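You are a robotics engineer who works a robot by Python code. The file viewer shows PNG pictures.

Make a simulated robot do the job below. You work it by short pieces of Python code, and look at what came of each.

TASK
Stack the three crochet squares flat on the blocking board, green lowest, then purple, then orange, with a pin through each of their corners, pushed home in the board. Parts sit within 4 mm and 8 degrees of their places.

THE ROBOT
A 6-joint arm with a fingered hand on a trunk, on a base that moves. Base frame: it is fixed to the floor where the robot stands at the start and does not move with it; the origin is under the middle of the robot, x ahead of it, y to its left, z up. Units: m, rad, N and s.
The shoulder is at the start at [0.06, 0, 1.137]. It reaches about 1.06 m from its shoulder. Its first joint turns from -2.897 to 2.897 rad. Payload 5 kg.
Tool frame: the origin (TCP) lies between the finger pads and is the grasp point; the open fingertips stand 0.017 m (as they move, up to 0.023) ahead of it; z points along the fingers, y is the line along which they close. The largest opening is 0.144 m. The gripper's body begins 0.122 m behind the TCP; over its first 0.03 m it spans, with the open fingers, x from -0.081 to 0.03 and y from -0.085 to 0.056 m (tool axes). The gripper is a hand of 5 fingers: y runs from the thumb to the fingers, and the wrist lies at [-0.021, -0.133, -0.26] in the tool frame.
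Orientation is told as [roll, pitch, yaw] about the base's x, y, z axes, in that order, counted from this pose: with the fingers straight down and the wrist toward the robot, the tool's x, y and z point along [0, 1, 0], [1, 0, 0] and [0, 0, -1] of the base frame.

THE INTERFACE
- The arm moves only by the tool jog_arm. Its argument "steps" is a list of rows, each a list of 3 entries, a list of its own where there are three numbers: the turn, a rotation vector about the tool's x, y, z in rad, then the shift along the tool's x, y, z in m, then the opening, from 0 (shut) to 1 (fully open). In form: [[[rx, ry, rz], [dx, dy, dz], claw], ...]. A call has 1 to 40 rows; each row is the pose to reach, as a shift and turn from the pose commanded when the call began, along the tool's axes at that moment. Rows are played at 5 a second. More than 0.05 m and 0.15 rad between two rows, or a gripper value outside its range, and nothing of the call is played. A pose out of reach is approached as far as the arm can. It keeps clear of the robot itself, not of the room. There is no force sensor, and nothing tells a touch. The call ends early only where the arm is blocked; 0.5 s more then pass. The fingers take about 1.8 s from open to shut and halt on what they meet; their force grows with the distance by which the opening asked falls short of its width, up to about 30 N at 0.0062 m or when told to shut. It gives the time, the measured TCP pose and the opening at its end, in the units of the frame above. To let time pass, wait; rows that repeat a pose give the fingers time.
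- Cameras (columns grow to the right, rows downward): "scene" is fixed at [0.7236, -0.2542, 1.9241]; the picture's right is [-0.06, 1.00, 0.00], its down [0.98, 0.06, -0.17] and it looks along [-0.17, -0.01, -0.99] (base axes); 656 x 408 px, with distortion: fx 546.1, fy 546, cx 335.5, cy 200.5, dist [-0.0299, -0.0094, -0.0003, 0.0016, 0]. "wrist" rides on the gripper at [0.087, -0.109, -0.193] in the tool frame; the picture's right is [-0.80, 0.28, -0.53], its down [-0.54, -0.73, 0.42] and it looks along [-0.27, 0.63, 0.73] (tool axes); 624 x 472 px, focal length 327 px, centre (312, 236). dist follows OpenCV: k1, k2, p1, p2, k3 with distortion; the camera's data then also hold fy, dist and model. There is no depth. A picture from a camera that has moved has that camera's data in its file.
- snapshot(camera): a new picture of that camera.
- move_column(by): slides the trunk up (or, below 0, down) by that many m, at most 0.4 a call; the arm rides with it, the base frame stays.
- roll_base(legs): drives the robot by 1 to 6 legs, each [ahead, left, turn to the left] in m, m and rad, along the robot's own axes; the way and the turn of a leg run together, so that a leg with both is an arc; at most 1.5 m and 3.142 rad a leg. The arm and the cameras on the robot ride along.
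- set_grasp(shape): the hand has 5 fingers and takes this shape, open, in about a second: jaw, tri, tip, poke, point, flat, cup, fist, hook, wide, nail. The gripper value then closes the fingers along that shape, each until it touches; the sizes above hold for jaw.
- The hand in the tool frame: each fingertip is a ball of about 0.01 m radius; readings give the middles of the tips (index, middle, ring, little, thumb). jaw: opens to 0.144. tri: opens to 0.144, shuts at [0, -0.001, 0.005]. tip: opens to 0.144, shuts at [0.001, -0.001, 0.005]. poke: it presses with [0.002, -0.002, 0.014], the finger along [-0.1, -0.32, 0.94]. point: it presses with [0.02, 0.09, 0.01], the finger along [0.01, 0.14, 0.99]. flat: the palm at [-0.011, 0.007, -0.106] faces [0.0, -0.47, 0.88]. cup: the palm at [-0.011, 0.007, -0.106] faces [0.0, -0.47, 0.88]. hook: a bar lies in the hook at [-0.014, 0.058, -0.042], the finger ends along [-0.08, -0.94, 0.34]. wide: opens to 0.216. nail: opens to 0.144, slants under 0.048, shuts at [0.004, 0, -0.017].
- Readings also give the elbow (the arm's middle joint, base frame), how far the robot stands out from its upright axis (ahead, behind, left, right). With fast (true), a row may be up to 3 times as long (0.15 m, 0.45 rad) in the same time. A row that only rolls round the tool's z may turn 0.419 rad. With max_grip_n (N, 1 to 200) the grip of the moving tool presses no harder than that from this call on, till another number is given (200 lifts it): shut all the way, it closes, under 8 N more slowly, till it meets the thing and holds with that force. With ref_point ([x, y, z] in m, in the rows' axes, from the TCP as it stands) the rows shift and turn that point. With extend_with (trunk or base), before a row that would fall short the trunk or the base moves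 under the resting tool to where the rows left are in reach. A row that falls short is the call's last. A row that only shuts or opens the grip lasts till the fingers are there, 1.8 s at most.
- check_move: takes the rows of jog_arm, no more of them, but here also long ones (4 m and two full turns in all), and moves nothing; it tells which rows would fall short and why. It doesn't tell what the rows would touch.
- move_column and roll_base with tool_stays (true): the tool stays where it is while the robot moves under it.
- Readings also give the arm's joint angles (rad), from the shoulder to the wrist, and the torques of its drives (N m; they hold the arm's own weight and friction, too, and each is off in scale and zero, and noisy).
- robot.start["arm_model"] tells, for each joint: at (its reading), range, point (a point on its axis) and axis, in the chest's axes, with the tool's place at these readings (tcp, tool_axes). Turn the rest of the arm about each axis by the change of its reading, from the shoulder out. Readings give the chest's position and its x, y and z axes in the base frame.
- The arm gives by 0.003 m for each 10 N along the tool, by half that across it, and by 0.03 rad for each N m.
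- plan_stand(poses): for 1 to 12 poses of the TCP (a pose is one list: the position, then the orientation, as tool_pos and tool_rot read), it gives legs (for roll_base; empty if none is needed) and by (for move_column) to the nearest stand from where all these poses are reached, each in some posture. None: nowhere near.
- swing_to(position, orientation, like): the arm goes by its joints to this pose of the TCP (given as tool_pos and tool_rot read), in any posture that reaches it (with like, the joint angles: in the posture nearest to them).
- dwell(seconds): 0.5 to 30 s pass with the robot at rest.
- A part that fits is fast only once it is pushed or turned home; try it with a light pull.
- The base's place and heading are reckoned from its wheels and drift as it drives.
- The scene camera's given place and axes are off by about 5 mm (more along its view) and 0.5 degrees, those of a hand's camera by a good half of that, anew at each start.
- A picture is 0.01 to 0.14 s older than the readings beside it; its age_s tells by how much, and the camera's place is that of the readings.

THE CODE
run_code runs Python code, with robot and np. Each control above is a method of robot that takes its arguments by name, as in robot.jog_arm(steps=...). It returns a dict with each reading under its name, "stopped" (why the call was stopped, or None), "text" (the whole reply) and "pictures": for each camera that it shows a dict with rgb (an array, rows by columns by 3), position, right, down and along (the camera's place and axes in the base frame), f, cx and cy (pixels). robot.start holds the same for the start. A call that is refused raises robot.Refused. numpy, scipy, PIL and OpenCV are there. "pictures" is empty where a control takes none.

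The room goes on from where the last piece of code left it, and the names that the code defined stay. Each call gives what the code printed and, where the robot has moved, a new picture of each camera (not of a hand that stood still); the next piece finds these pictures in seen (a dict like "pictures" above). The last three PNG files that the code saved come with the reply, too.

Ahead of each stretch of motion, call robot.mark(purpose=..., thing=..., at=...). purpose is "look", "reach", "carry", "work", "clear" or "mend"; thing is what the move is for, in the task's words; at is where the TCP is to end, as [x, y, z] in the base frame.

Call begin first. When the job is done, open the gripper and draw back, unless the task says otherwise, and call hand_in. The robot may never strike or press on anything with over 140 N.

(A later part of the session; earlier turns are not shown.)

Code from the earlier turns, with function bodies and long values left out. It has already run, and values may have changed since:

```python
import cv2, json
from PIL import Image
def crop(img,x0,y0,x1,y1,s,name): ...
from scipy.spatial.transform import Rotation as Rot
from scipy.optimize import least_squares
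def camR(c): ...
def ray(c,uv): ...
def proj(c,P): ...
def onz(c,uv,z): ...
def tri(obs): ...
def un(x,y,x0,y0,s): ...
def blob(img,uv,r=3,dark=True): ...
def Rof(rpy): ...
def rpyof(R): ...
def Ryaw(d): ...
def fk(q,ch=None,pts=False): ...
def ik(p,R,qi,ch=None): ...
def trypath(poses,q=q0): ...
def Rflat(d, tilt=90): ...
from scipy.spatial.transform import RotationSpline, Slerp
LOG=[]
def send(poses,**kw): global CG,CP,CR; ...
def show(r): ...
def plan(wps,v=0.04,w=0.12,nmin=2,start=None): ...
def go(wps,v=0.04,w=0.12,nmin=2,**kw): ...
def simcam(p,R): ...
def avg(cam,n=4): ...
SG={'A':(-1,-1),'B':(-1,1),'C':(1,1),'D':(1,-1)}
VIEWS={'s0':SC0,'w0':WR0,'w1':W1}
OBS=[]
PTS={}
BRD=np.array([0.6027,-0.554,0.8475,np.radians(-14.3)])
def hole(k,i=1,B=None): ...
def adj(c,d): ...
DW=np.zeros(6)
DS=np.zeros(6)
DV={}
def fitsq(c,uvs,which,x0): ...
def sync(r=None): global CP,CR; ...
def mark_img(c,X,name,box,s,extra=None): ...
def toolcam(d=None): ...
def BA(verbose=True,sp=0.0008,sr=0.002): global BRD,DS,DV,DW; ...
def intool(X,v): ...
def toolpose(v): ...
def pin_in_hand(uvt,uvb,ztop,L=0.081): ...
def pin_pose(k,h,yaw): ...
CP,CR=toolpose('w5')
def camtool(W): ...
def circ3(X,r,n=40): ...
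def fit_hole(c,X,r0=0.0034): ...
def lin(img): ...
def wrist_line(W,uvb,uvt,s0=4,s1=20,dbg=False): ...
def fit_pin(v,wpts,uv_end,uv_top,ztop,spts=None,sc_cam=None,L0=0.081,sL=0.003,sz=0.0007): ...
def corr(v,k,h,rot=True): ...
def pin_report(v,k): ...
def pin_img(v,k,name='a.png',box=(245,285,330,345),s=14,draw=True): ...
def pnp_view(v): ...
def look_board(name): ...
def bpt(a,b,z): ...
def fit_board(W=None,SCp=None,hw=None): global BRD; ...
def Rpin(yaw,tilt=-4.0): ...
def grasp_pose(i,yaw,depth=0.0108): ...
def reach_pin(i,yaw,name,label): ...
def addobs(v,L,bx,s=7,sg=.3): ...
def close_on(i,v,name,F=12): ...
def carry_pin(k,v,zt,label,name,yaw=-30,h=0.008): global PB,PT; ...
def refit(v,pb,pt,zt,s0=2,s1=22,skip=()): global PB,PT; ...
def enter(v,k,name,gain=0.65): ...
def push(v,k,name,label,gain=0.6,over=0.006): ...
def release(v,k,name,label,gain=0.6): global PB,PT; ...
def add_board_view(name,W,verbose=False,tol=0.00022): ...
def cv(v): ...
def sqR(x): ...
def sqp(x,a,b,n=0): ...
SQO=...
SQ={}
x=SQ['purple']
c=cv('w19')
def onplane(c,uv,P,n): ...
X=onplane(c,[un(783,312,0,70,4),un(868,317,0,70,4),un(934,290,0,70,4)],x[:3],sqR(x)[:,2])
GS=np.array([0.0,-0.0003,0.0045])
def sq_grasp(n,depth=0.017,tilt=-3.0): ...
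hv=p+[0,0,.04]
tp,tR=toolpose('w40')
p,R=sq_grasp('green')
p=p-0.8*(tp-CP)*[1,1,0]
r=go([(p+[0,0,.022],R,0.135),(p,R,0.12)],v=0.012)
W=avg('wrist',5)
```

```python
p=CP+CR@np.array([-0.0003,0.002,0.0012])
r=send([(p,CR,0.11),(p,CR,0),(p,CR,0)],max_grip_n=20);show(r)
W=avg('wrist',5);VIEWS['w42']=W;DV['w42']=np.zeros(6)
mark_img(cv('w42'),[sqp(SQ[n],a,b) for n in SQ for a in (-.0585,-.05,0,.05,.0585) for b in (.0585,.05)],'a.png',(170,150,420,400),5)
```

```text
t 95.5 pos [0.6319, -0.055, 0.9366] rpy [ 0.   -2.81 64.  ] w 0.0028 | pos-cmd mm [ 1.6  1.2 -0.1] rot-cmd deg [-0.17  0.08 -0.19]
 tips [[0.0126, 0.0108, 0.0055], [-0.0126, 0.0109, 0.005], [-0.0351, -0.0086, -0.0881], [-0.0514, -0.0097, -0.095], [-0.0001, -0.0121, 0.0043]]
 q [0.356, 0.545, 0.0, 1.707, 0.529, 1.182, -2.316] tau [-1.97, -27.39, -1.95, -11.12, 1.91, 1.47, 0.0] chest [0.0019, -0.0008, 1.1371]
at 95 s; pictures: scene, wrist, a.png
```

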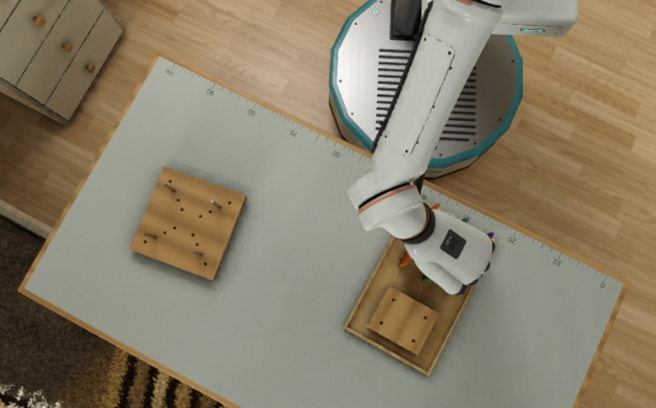

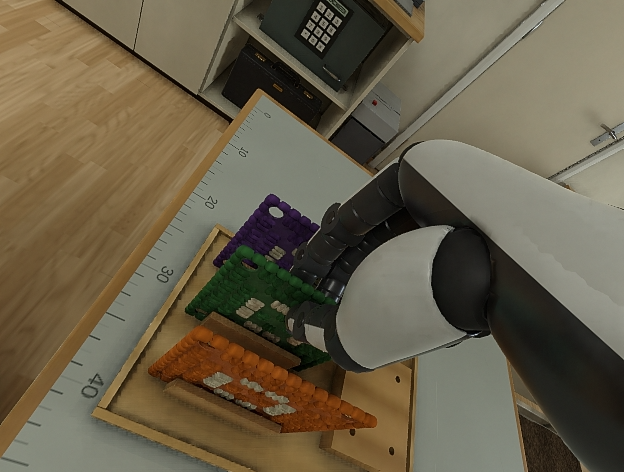

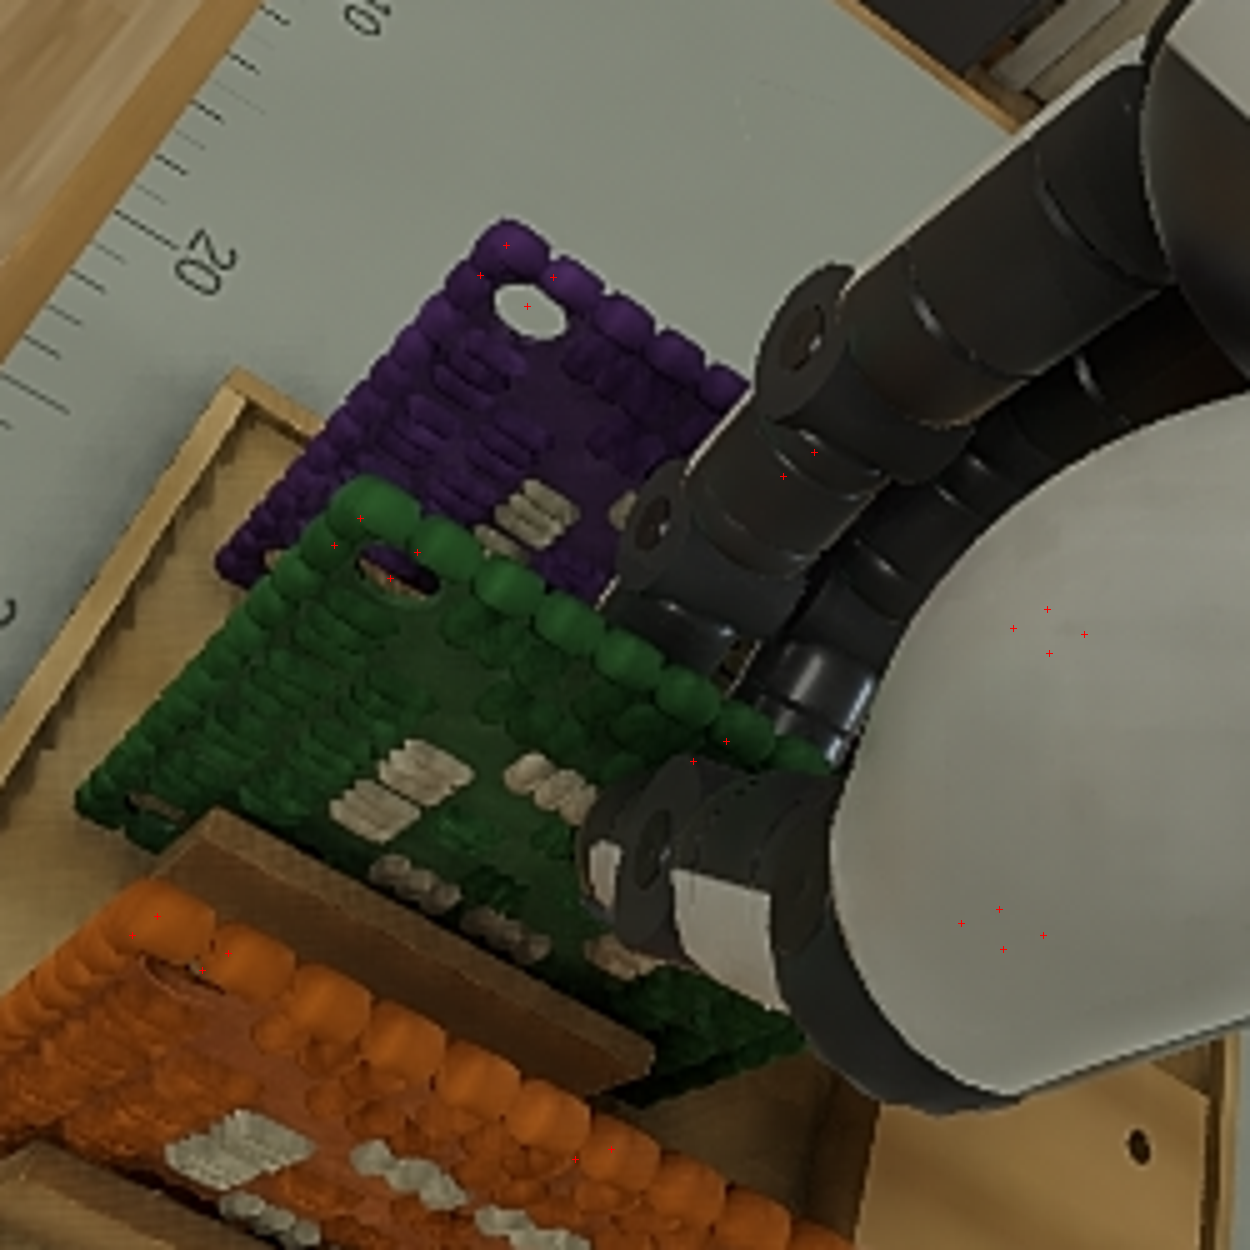

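```python
tc=toolcam()
for nm,px in [('PIP',(805,335)),('DIP',(650,522))]: print(nm,onplane(tc,[un(*px,170,150,5)],np.array([0.023,0,0]),np.array([1.,0,0])))
def sqRr(x):
    M=sqR(x);return np.stack([M[:,0],M[:,1],np.cross(M[:,0],M[:,1])],1)
def Rb(): return Rot.from_euler('z',BRD[3]).as_matrix()
def inhand_from(n,v):
    tp,tR=toolpose(v);sR=tR.T@sqRr(SQ[n]);sc=tR.T@(SQ[n][:3]-tp);return sc,sR
def sq_pose(h,sc,sR):
    R=Rb()@sR.T;return BRD[:3]+[0,0,h]-R@sc,R
def carry_sq(n,sc,sR,h=0.086,zlift=1.045,label=None):
    p,R=sq_pose(h,sc,sR);p=p-OFFS
    robot.mark(purpose="carry",thing=n+" square",at=p.tolist())
    sl=Slerp([0,1],Rot.from_matrix([CR,R]));Rs=lambda s:sl(s).as_matrix();dy=-CR[:,1]*[1,1,0]
    up=CP+[0,0,.04]
    L=plan([(up,CR,0)],v=0.014)[:-1]
    a=np.array([CP[0],CP[1],zlift]);b=a+dy*0.035+[0,0,.028];c=(b+p)/2+[0.01,0,0];c[2]=zlift-0.005
    L+=plan([(a,Rs(.04),0),(b,Rs(.25),0),(c,Rs(.8),0),(p+[0.006,0.022,.022],R,0),(p,R,0)],start=L[-1],w=0.12)
    # clearance of the square and finger knuckles over the other squares and the pins
    q=np.array(LOG[-1]['joint angles']);worst=0
    for pp,RR,_ in L: q,e=ik(pp,RR,q);worst=max(worst,e)
    print(len(L),'rows, ik err %.4f'%worst,q.round(2))
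    return L
sc,sR=inhand_from('green','w42');print(sc,sR)
OFFS=np.array([0.0005,0.0015,0.0])
L=carry_sq('green',sc,sR)
def clear_check(L,sc,sR,others):
    g=np.array([[a,b,0] for a in np.linspace(-.062,.062,7) for b in np.linspace(-.062,.062,13)])@sR.T+sc
    hand=np.array([[x,y,z] for x in (.0125,-.0125) for y,z in ((.01,.005),(.03,-.008),(.05,-.035),(.05,-.08))])
    for pp,RR,_ in L:
        out=[]
        for P in (g@RR.T+pp,hand@RR.T+pp):
            d=[]
            for o in others:
                l=(P-SQ[o][:3])@sqRr(SQ[o]);d.append(np.linalg.norm(np.maximum(np.abs(l)-[.062,.062,.003],0),axis=1).min())
            dp=min(np.linalg.norm(np.c_[(P-hole(k))[:,:2],np.maximum(P[:,2]-BRD[2]-.066,0)],axis=1).min() for k in 'ABCD')
            out+=[min(d) if d else 9,dp]
        print(pp.round(3),(np.array(out)*1e3).round(0))
clear_check(L,sc,sR,['orange','purple'])
```

```text
PIP [[ 0.023   0.0451 -0.0385]]
DIP [[ 0.023   0.0266 -0.0076]]
[ 0.0018 -0.0027  0.0479] [[-1.     -0.0001 -0.0052]
 [ 0.0052  0.0529 -0.9986]
 [ 0.0003 -0.9986 -0.0529]]
24 rows, ik err 0.0000 [ 0.41  1.1   0.    1.03 -1.37  1.34 -1.55]
[ 0.63  -0.056  0.94 ] [ 51. 432.  23. 453.]
[ 0.63  -0.056  0.951] [ 51. 432.  25. 453.]
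[ 0.63  -0.056  0.962] [ 51. 432.  31. 454.]
[ 0.63  -0.056  0.973] [ 51. 432.  40. 456.]
[ 0.63  -0.056  0.985] [ 50. 431.  50. 457.]
[ 0.63  -0.056  1.021] [ 47. 428.  79. 464.]
[ 0.63  -0.057  1.051] [ 38. 421. 105. 470.]
[ 0.623 -0.066  1.064] [ 15. 400. 117. 464.]
[ 0.616 -0.081  1.072] [ 19. 375. 118. 451.]
[ 0.615 -0.097  1.073] [ 40. 349. 114. 435.]
[ 0.616 -0.118  1.071] [ 67. 321. 111. 415.]
[ 0.617 -0.143  1.068] [ 94. 289. 106. 389.]
[ 0.619 -0.173  1.064] [117. 256. 102. 360.]
[ 0.62  -0.204  1.059] [135. 223.  95. 329.]
[ 0.622 -0.237  1.053] [147. 191.  96. 297.]
[ 0.623 -0.271  1.047] [163. 161.  99. 265.]
[ 0.623 -0.304  1.039] [184. 137. 106. 234.]
[ 0.623 -0.341  1.029] [210. 110. 128. 197.]
[ 0.622 -0.377  1.015] [238.  88. 158. 160.]
[ 0.621 -0.412  0.999] [267.  76. 191. 125.]
[ 0.62  -0.446  0.982] [297.  66. 227.  91.]
[ 0.618 -0.479  0.961] [328.  51. 262.  60.]
[ 0.613 -0.507  0.939] [355.  30. 291.  38.]
[ 0.611 -0.515  0.93 ] [364.  22. 299.  36.]
at 95 s; pictures: none, as the robot has not moved
```

```python
L=carry_sq('green',sc,sR,zlift=1.055)
r=send(L);show(r)
W=avg('wrist',5);VIEWS['w43']=W;DV['w43']=np.zeros(6);SCp=avg('scene',8);VIEWS['s43']=SCp
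def sq_overlay(v,sv,sc,sR,box=(150,170,400,400),s=5,sbox=(110,150,270,300),ss=7):
    tp,tR=toolpose(v);C=tp+tR@sc;M=tR@sR
    for c,bx,k,nm in ((cv(v),box,s,'a.png'),(cv(sv),sbox,ss,'b.png')):
        x0,y0,x1,y1=bx
        im=np.array(Image.fromarray(c['rgb'][y0:y1,x0:x1]).resize(((x1-x0)*k,(y1-y0)*k),Image.BICUBIC));im=(255*np.clip(im/200.,0,1)**.7).astype(np.uint8)
        f=lambda X:((proj(c,X)-[x0,y0]+.5)*k-.5).astype(np.int32)
        for a,b in SG.values(): cv2.polylines(im,[f(C+circ3([a*.05,b*.05,0],.006)@M.T)],True,(255,0,0),1)
        cv2.polylines(im,[f(C+np.array([[a*.062,b*.062,0] for a,b in SG.values()])@M.T)],True,(255,0,0),1)
        for kk in 'ABCD':
            cv2.polylines(im,[f(circ3(hole(kk)+[0,0,.0637],.003))],True,(0,255,255),1);cv2.polylines(im,[f(circ3(hole(kk),.0033))],True,(0,0,255),1)
        Image.fromarray(im).save(nm)
sq_overlay('w43','s43',sc,sR)
```

```text
24 rows, ik err 0.0000 [ 0.41  1.1   0.    1.03 -1.37  1.34 -1.55]
t 100.8 pos [0.6134, -0.5169, 0.9304] rpy [-7.62 87.26 65.43] w 0.0028 | pos-cmd mm [ 2.6 -2.   0.4] rot-cmd deg [-0.32  0.03 -0.21]
 tips [[0.0123, 0.0101, 0.0056], [-0.0126, 0.0109, 0.005], [-0.0365, -0.008, -0.0914], [-0.0513, -0.007, -0.1], [-0.0001, -0.0121, 0.0043]]
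 q [0.407, 1.108, 0.0, 1.016, -1.377, 1.353, -1.56] tau [-2.22, -36.12, -1.76, -12.16, -2.38, -0.19, -0.13] chest [0.0025, -0.0005, 1.1367]
at 101 s; pictures: scene, wrist, a.png, b.png
```

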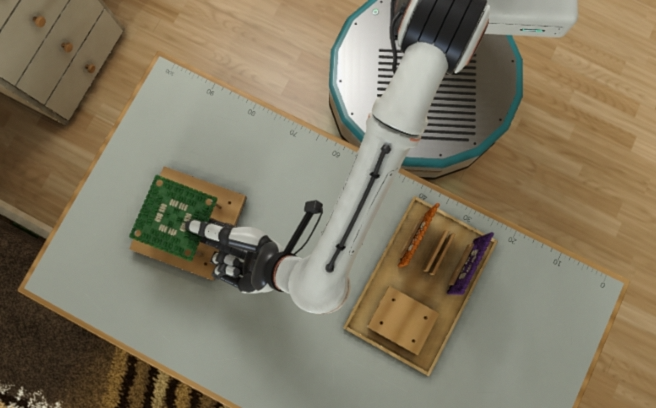

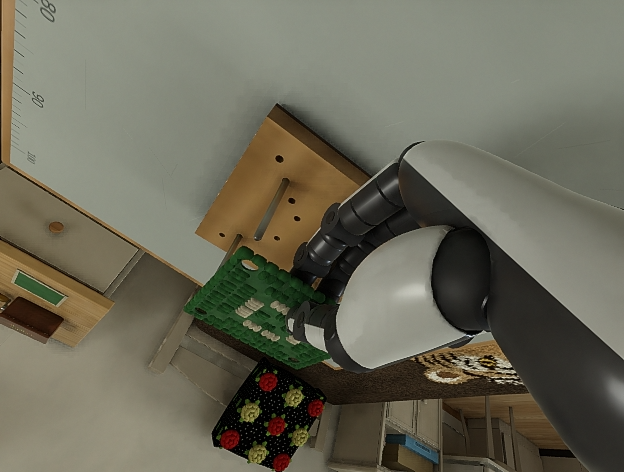

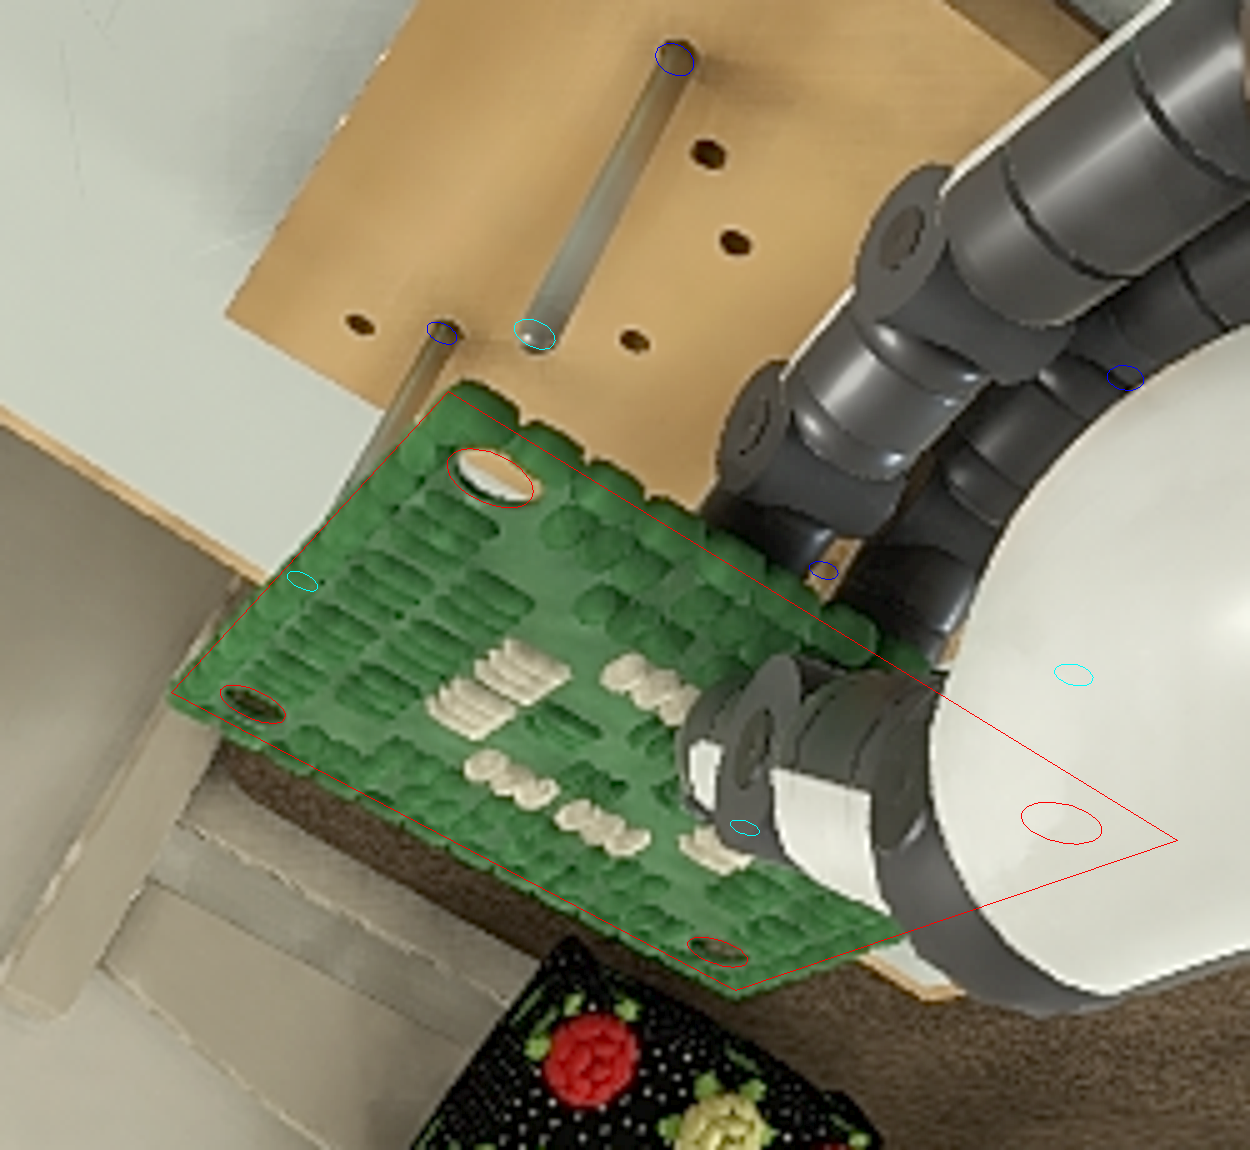

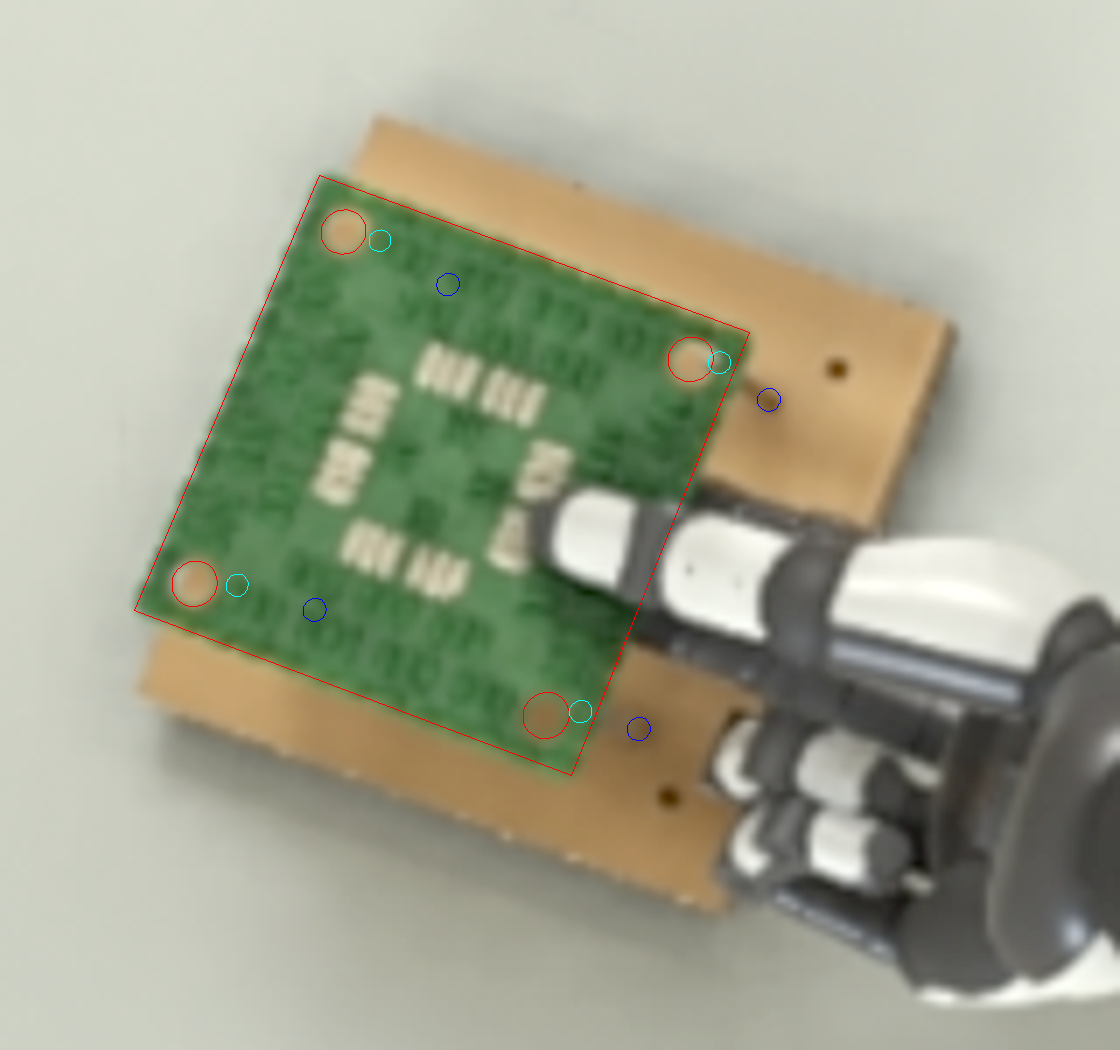

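```python
add_board_view('w43',VIEWS['w43'],True,tol=.0004);pnp_view('w43')
def scene_holes(sv,C,M):
    c=cv(sv);g=c['rgb'].astype(float);out={}
    for k,(a,b) in SG.items():
        uv=proj(c,C+M@[a*.05,b*.05,0])[0]
        for _ in range(4):
            iu,iv=np.round(uv).astype(int);yy,xx=np.mgrid[iv-6:iv+7,iu-6:iu+7];P=g[iv-6:iv+7,iu-6:iu+7];rr=np.hypot(xx-uv[0],yy-uv[1])
            ring=np.median(P[(rr>4.3)&(rr<5.6)],0);inn=np.median(P[rr<2],0);d=inn-ring
            w=np.clip(((P-ring)@d)/(d@d),0,1);w=np.clip(w-.25,0,.5)*(rr<5.0)
            uv=np.array([(w*xx).sum(),(w*yy).sum()])/w.sum()
        out[k]=uv
    return out
def fit_sq(v,sv,wh,sh=None,sgs=.25,sgw=.5):
    tp,tR=toolpose(v);C0=tp+tR@sc;M0=tR@sR
    sh=scene_holes(sv,C0,M0) if sh is None else sh
    def un_(x): return C0+x[:3],Rot.from_rotvec(x[3:]).as_matrix()@M0
    def f(x):
        C,M=un_(x);P=lambda k:C+M@[SG[k][0]*.05,SG[k][1]*.05,0]
        return np.concatenate([(proj(cv(sv),P(k))[0]-u)/sgs for k,u in sh.items()]+[(proj(cv(v),P(k))[0]-u)/sgw for k,u in wh.items()]+[x[:3]/.003,x[3:]/.05])
    r=least_squares(f,np.zeros(6),x_scale=1e-3);C,M=un_(r.x);print('shift',(r.x*1e3).round(1),'res',r.fun[:-6].round(1))
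    return tR.T@(C-tp),tR.T@M
def sq_report(v):
    tp,tR=toolpose(v);C=tp+tR@sc;M=tR@sR
    for k,(a,b) in SG.items(): print(k,((C+M@[a*.05,b*.05,0]-hole(k))*1e3).round(1),end='  ')
    print('\nrot vs board deg',np.degrees(Rot.from_matrix(Rb().T@M).as_rotvec()).round(2))
sq_report('w43')
sc,sR=fit_sq('w43','s43',{'B':un(497,476,150,170,5),'A':un(252,703,150,170,5),'D':un(719,951,150,170,5)});sq_report('w43')
sq_overlay('w43','s43',sc,sR,box=(170,140,330,380),s=6)
```

```text
('A', 0) [221.58 234.52] 3.16 0.14 True
('A', 1) [239.08 235.76] 3.53 0.97 False
('A', 2) [257.75 238.06] 3.73 1.13 False
('A', 3) [276.46 237.82] 3.16 0.18 True
('B', 0) [278.98 158.55] 3.3 0.12 True
('B', 1) [285.01 181.79] 4.06 0.96 False
('B', 2) [291.27 200.43] 3.28 0.14 True
('B', 3) [296.55 218.2 ] 3.09 0.13 True
('C', 0) [398.26 248.93] 2.56 1.49 False
('C', 1) [375.54 244.81] 3.95 1.38 False
('C', 2) [352.59 245.35] 3.86 1.35 False
('C', 3) [327.12 241.61] 2.62 1.42 False
('D', 0) [318.43 295.57] 4.75 1.86 False
('D', 1) [315.26 284.  ] 2.91 1.49 False
('D', 2) [311.18 273.46] 3.17 1.72 False
('D', 3) [308.66 256.27] 3.0 0.88 False
w43 5 holes
 pnp [-0.2  0.7 -0.3 -0.7 -2.6  2.8] rms 0.06
A [ 1.8 -2.2 88.9]  B [ 2.7 -2.5 87.9]  C [ 2.4 -3.4 88.2]  D [ 1.5 -3.1 89.1]  
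rot vs board deg [-0.56 -0.11 -0.52]
shift [ 0.6  0.8 -0.1 -2.5  4.9 -6.9] res [-0.3 -0.6  0.1 -0.8  0.3 -0.5  0.  -1.   0.9  0.4  1.   0.3  0.3  0.1]
A [ 2.2 -1.  89.2]  B [ 3.7 -1.5 87.8]  C [ 3.3 -3.  87.6]  D [ 1.7 -2.5 89. ]  
rot vs board deg [-0.78  0.12 -0.92]
at 101 s; pictures: a.png, b.png
```

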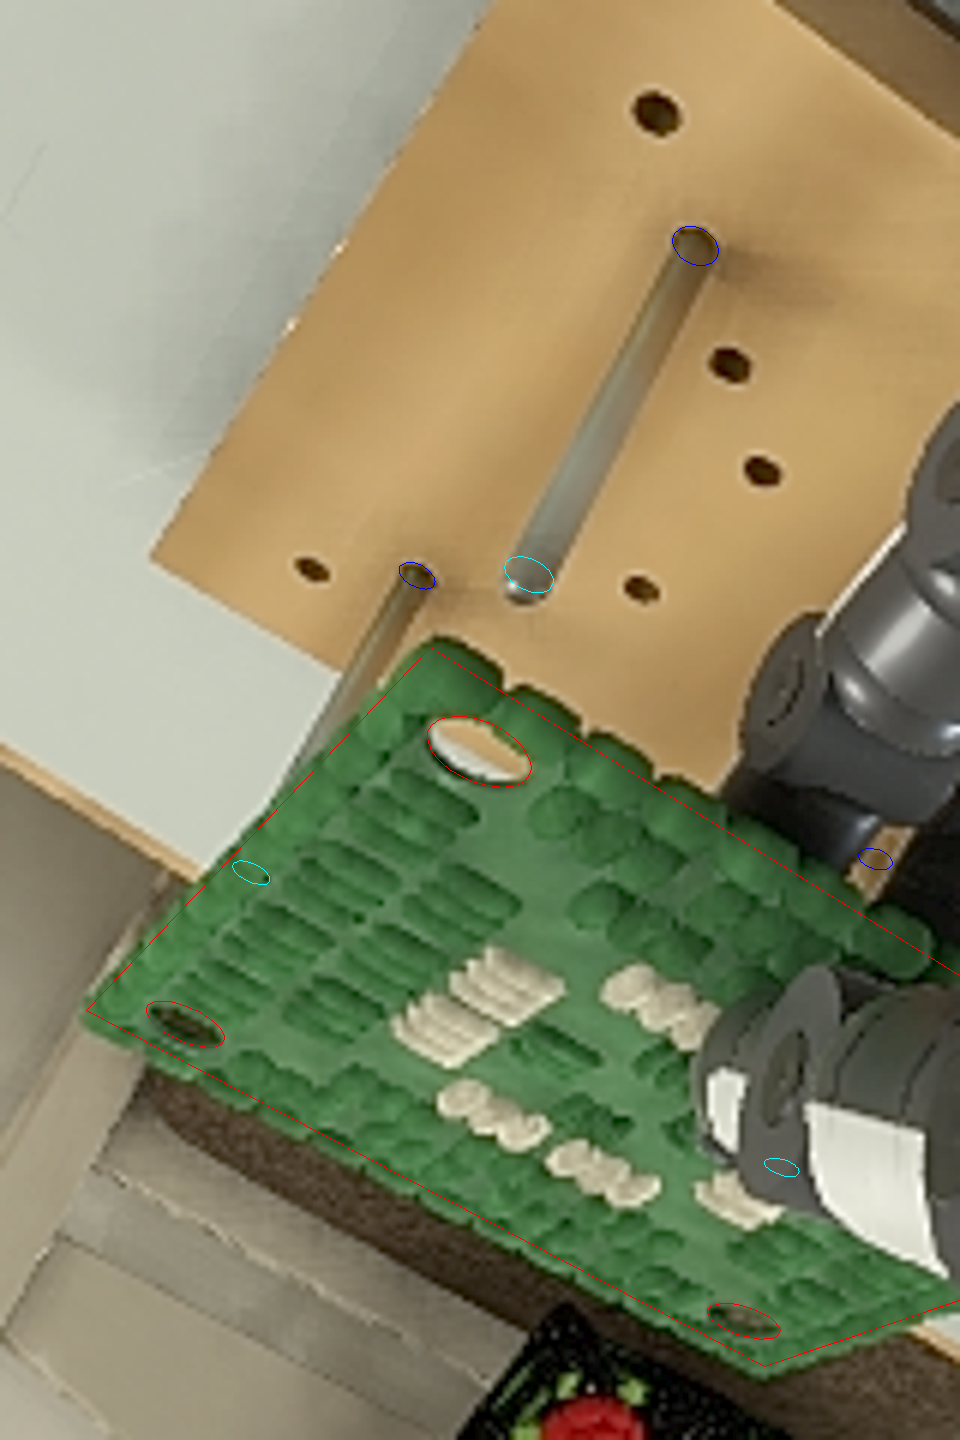

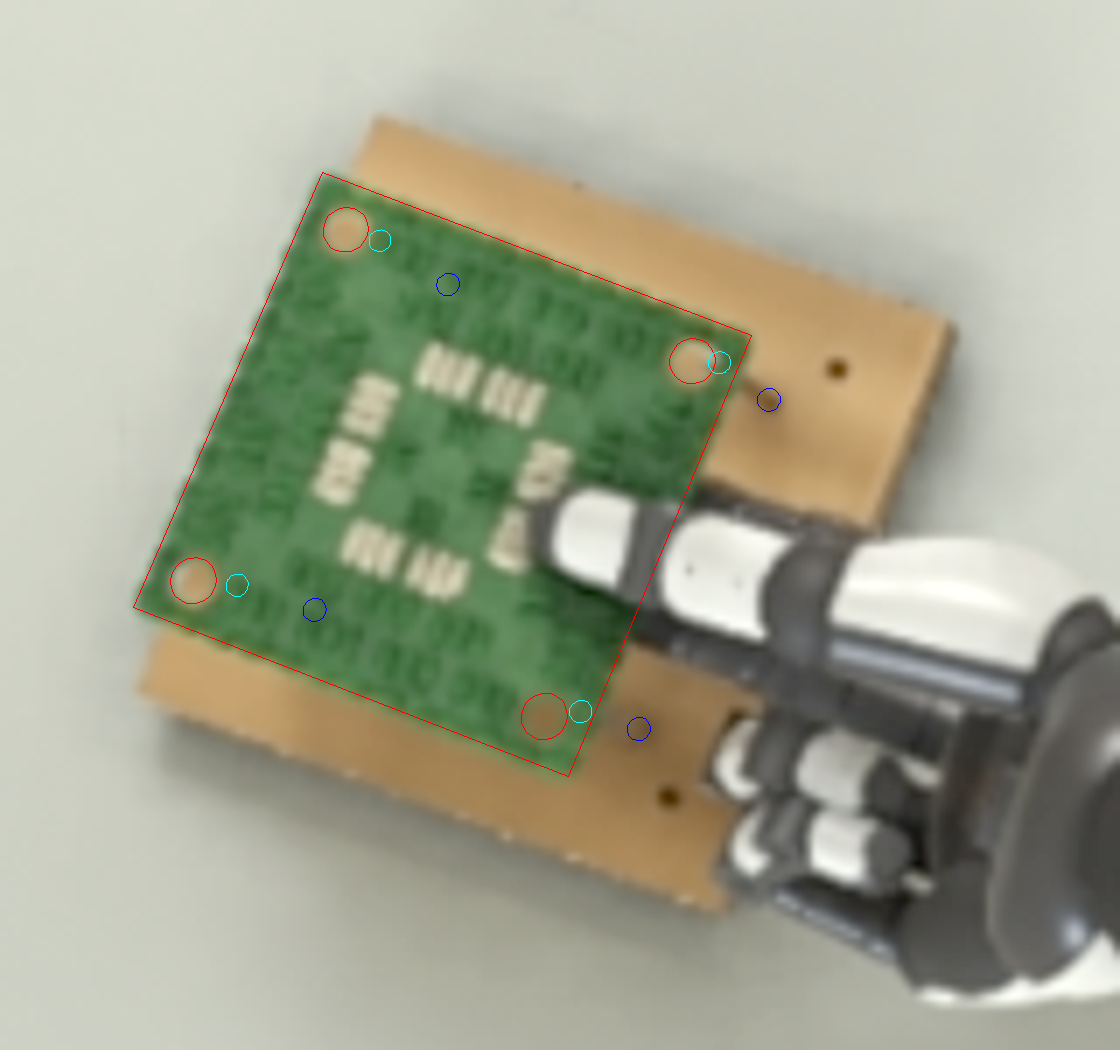

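```python
def sq_cmd(v,h,tilt=0.0,off=(0,0)):
    "commanded pose that puts the square centred over the pins, its near holes at height h, far side lower by tilt"
    tp,tR=toolpose(v)
    M=Rb()@Rot.from_euler('x',tilt,degrees=True).as_matrix()
    C=BRD[:3]+[off[0],off[1],h-0.05*np.sin(np.radians(tilt))]
    R=M@sR.T;p=C-R@sc
    return CP+(p-tp),R@tR.T@CR
def look_sq(n):
    v='w%d'%n;s='s%d'%n
    W=avg('wrist',5);add_board_view(v,W,tol=.00025);DV[v]=np.zeros(6)
    if any(o[0]==v for o in OBS): pnp_view(v)
    VIEWS[s]=avg('scene',8);sq_report(v);sq_overlay(v,s,sc,sR,box=(170,160,400,390),s=5)
p,R=sq_cmd('w43',0.071)
r=go([(p+[0,0,.006],R,0),(p,R,0)],v=0.007)
look_sq(44)
```

```text
t 102.3 pos [0.608, -0.5108, 0.9145] rpy [-8.77 86.52 65.43] w 0.003 | pos-cmd mm [0.7 1.8 1.3] rot-cmd deg [-0.39 -0.01  0.01]
 tips [[0.0123, 0.0101, 0.0056], [-0.0126, 0.0109, 0.005], [-0.035, -0.0064, -0.0929], [-0.0513, -0.007, -0.1], [-0.0001, -0.0121, 0.0043]]
 q [0.408, 1.091, 0.0, 1.086, -1.37, 1.292, -1.503] tau [-1.45, -36.27, -1.42, -12.16, -2.28, -0.04, -0.24] chest [0.0025, -0.0005, 1.1367]
w44 5 holes
 pnp [ 0.4  0.3  0.4 -0.7 -1.6  1.5] rms 0.09
A [-1.8  1.7 70.3]  B [-2.4  1.9 70.5]  C [-2.2  2.5 70.7]  D [-1.7  2.3 70.5]  
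rot vs board deg [ 0.11 -0.1   0.33]
at 102 s; pictures: scene, wrist, a.png, b.png
```

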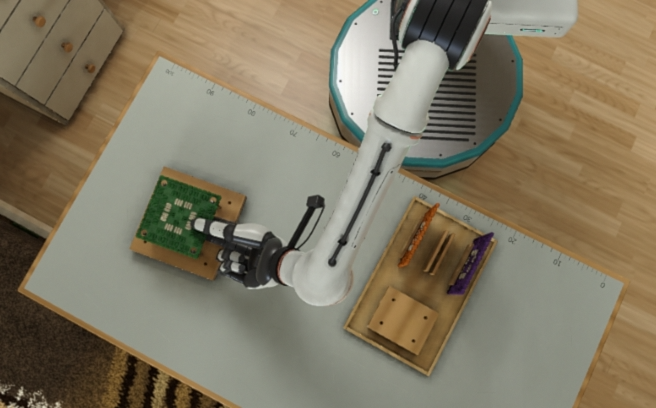

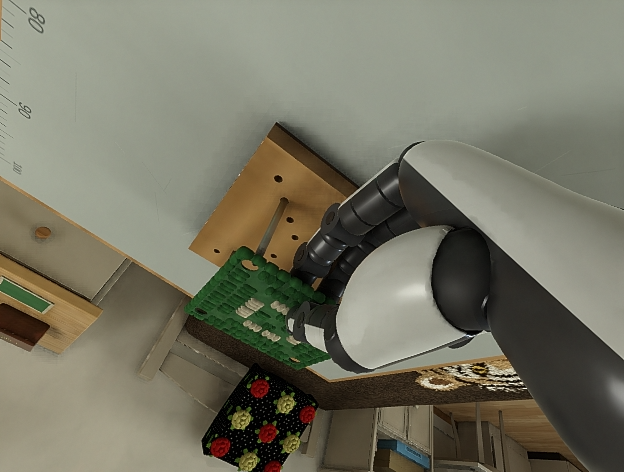

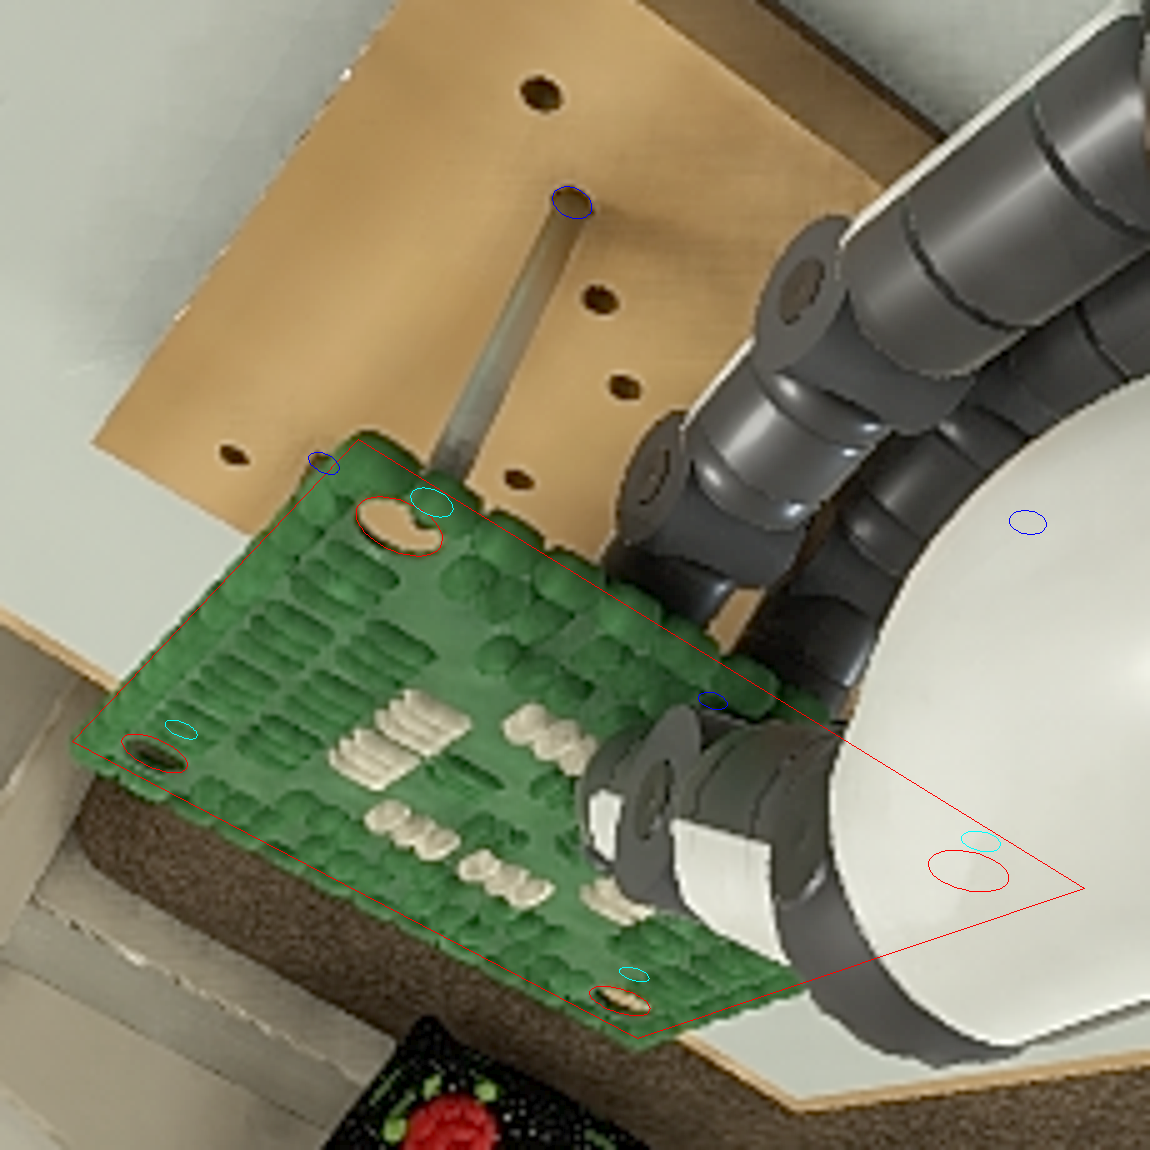

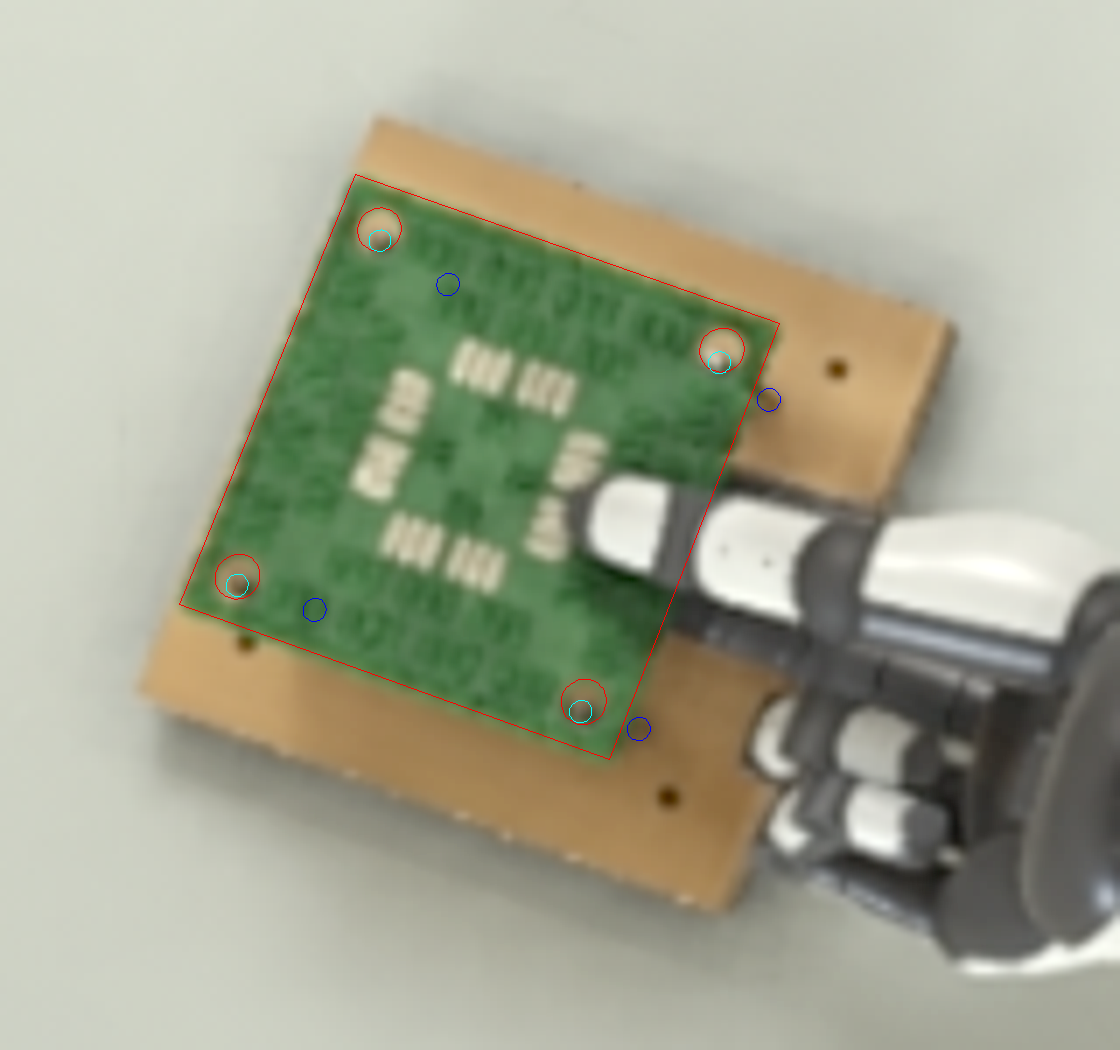

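```python
def thread(v,gain=0.6,h=0.061):
    tp,tR=toolpose(v);C=tp+tR@sc;e=C-BRD[:3];p=CP-gain*np.array([e[0],e[1],0])
    zs=[z for z in (e[2]-.0007,.067,.064,h) if z<e[2]]
    r=send([(p+[0,0,z-e[2]],CR,0) for z in zs]);show(r)
thread('w44',0.65);look_sq(45)
```

```text
t 103.3 pos [0.61, -0.513, 0.906] rpy [-10.37  86.4   63.77] w 0.0028 | pos-cmd mm [1.4 1.  2.3] rot-cmd deg [-0.33 -0.14 -0.05]
 tips [[0.0123, 0.0101, 0.0056], [-0.0126, 0.0109, 0.005], [-0.035, -0.0064, -0.0929], [-0.0513, -0.007, -0.1], [-0.0001, -0.0121, 0.0043]]
 q [0.41, 1.11, 0.0, 1.07, -1.37, 1.285, -1.496] tau [-1.14, -34.47, -1.65, -10.57, -1.89, 0.02, -0.08] chest [0.0024, -0.0004, 1.1368]
w45 3 holes
 pnp [ 0.3 -0.9  0.4  1.4 -0.6  1.5] rms 0.05
A [-0.4  0.1 62.1]  B [-0.9  0.2 62.4]  C [-0.8  0.7 62.7]  D [-0.3  0.6 62.5]  
rot vs board deg [ 0.13 -0.18  0.31]
at 103 s; pictures: scene, wrist, a.png, b.png
```

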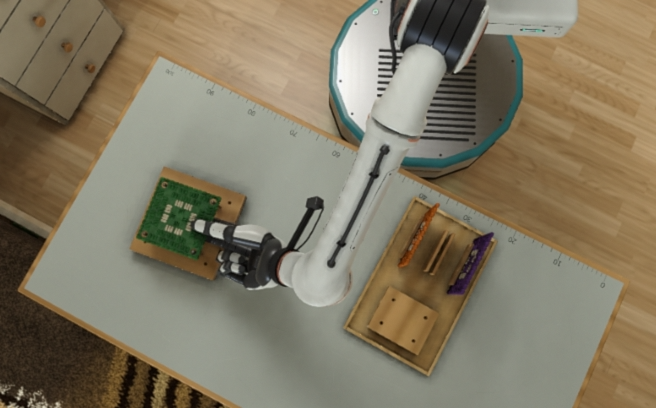

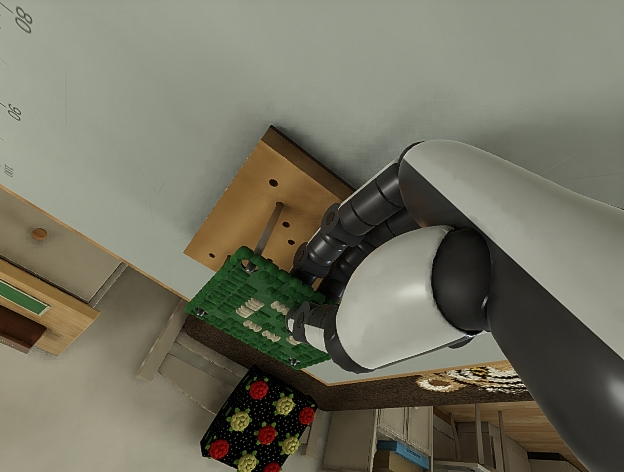

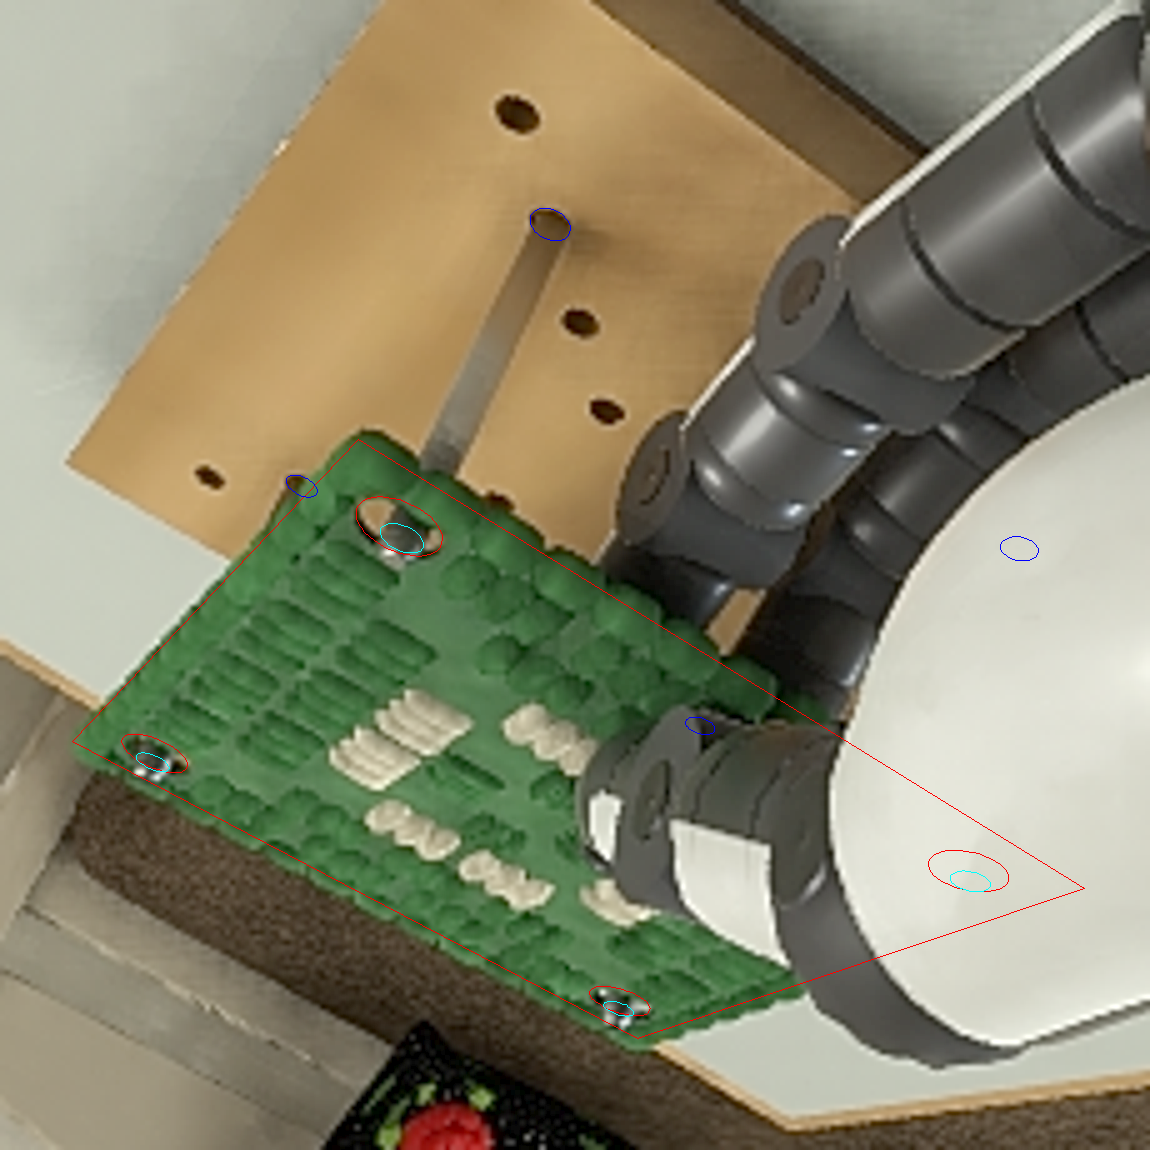

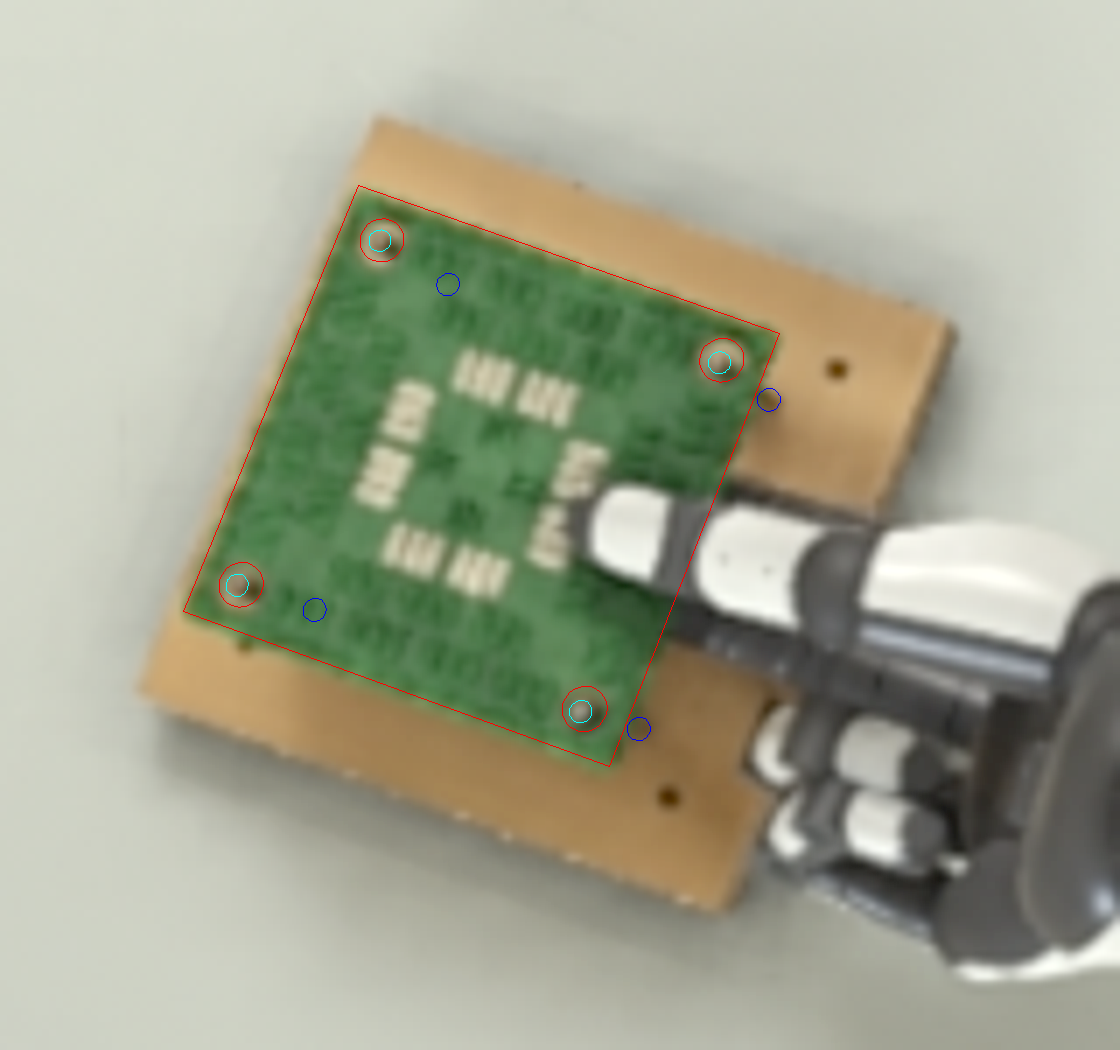

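```python
def lower_tilted(v,h=0.0555,tilt=15.,gain=0.5,dz=0.0):
    tp,tR=toolpose(v);C=tp+tR@sc;e=C-BRD[:3];h0=e[2];L=[]
    for s in (0.12,0.35,0.65,0.88,1.0):
        p,R=sq_cmd(v,h0+(h-h0)*s**1.4,tilt*s,off=(1-gain)*e[:2]);L.append((p+[0,0,dz],R,0))
    r=send(L);show(r)
lower_tilted('w45',dz=0.0012);look_sq(46)
```

```text
t 105.3 pos [0.6093, -0.5151, 0.8977] rpy [-2.12 71.68 71.73] w 0.0033 | pos-cmd mm [0.6 0.7 0.6] rot-cmd deg [-0.44 -0.16 -0.03]
 tips [[0.0103, 0.0099, 0.0057], [-0.0123, 0.0107, 0.0046], [-0.035, -0.0064, -0.0929], [-0.0513, -0.007, -0.1], [-0.0001, -0.0121, 0.0043]]
 q [0.478, 1.047, 0.0, 1.049, -1.04, 1.208, -1.721] tau [-1.9, -36.51, -1.43, -12.44, -1.91, -0.44, -0.09] chest [0.0024, -0.0006, 1.1367]
w46 4 holes
 pnp [-0.3  0.7 -1.  -1.6 -0.9 -0.4] rms 0.05
A [-2.1  1.8 28.9]  B [-3.1 -1.4 54.6]  C [-3.1 -1.3 54.7]  D [-2.1  1.9 29. ]  
rot vs board deg [14.89 -0.02  0.05]
at 105 s; pictures: scene, wrist, a.png, b.png
```

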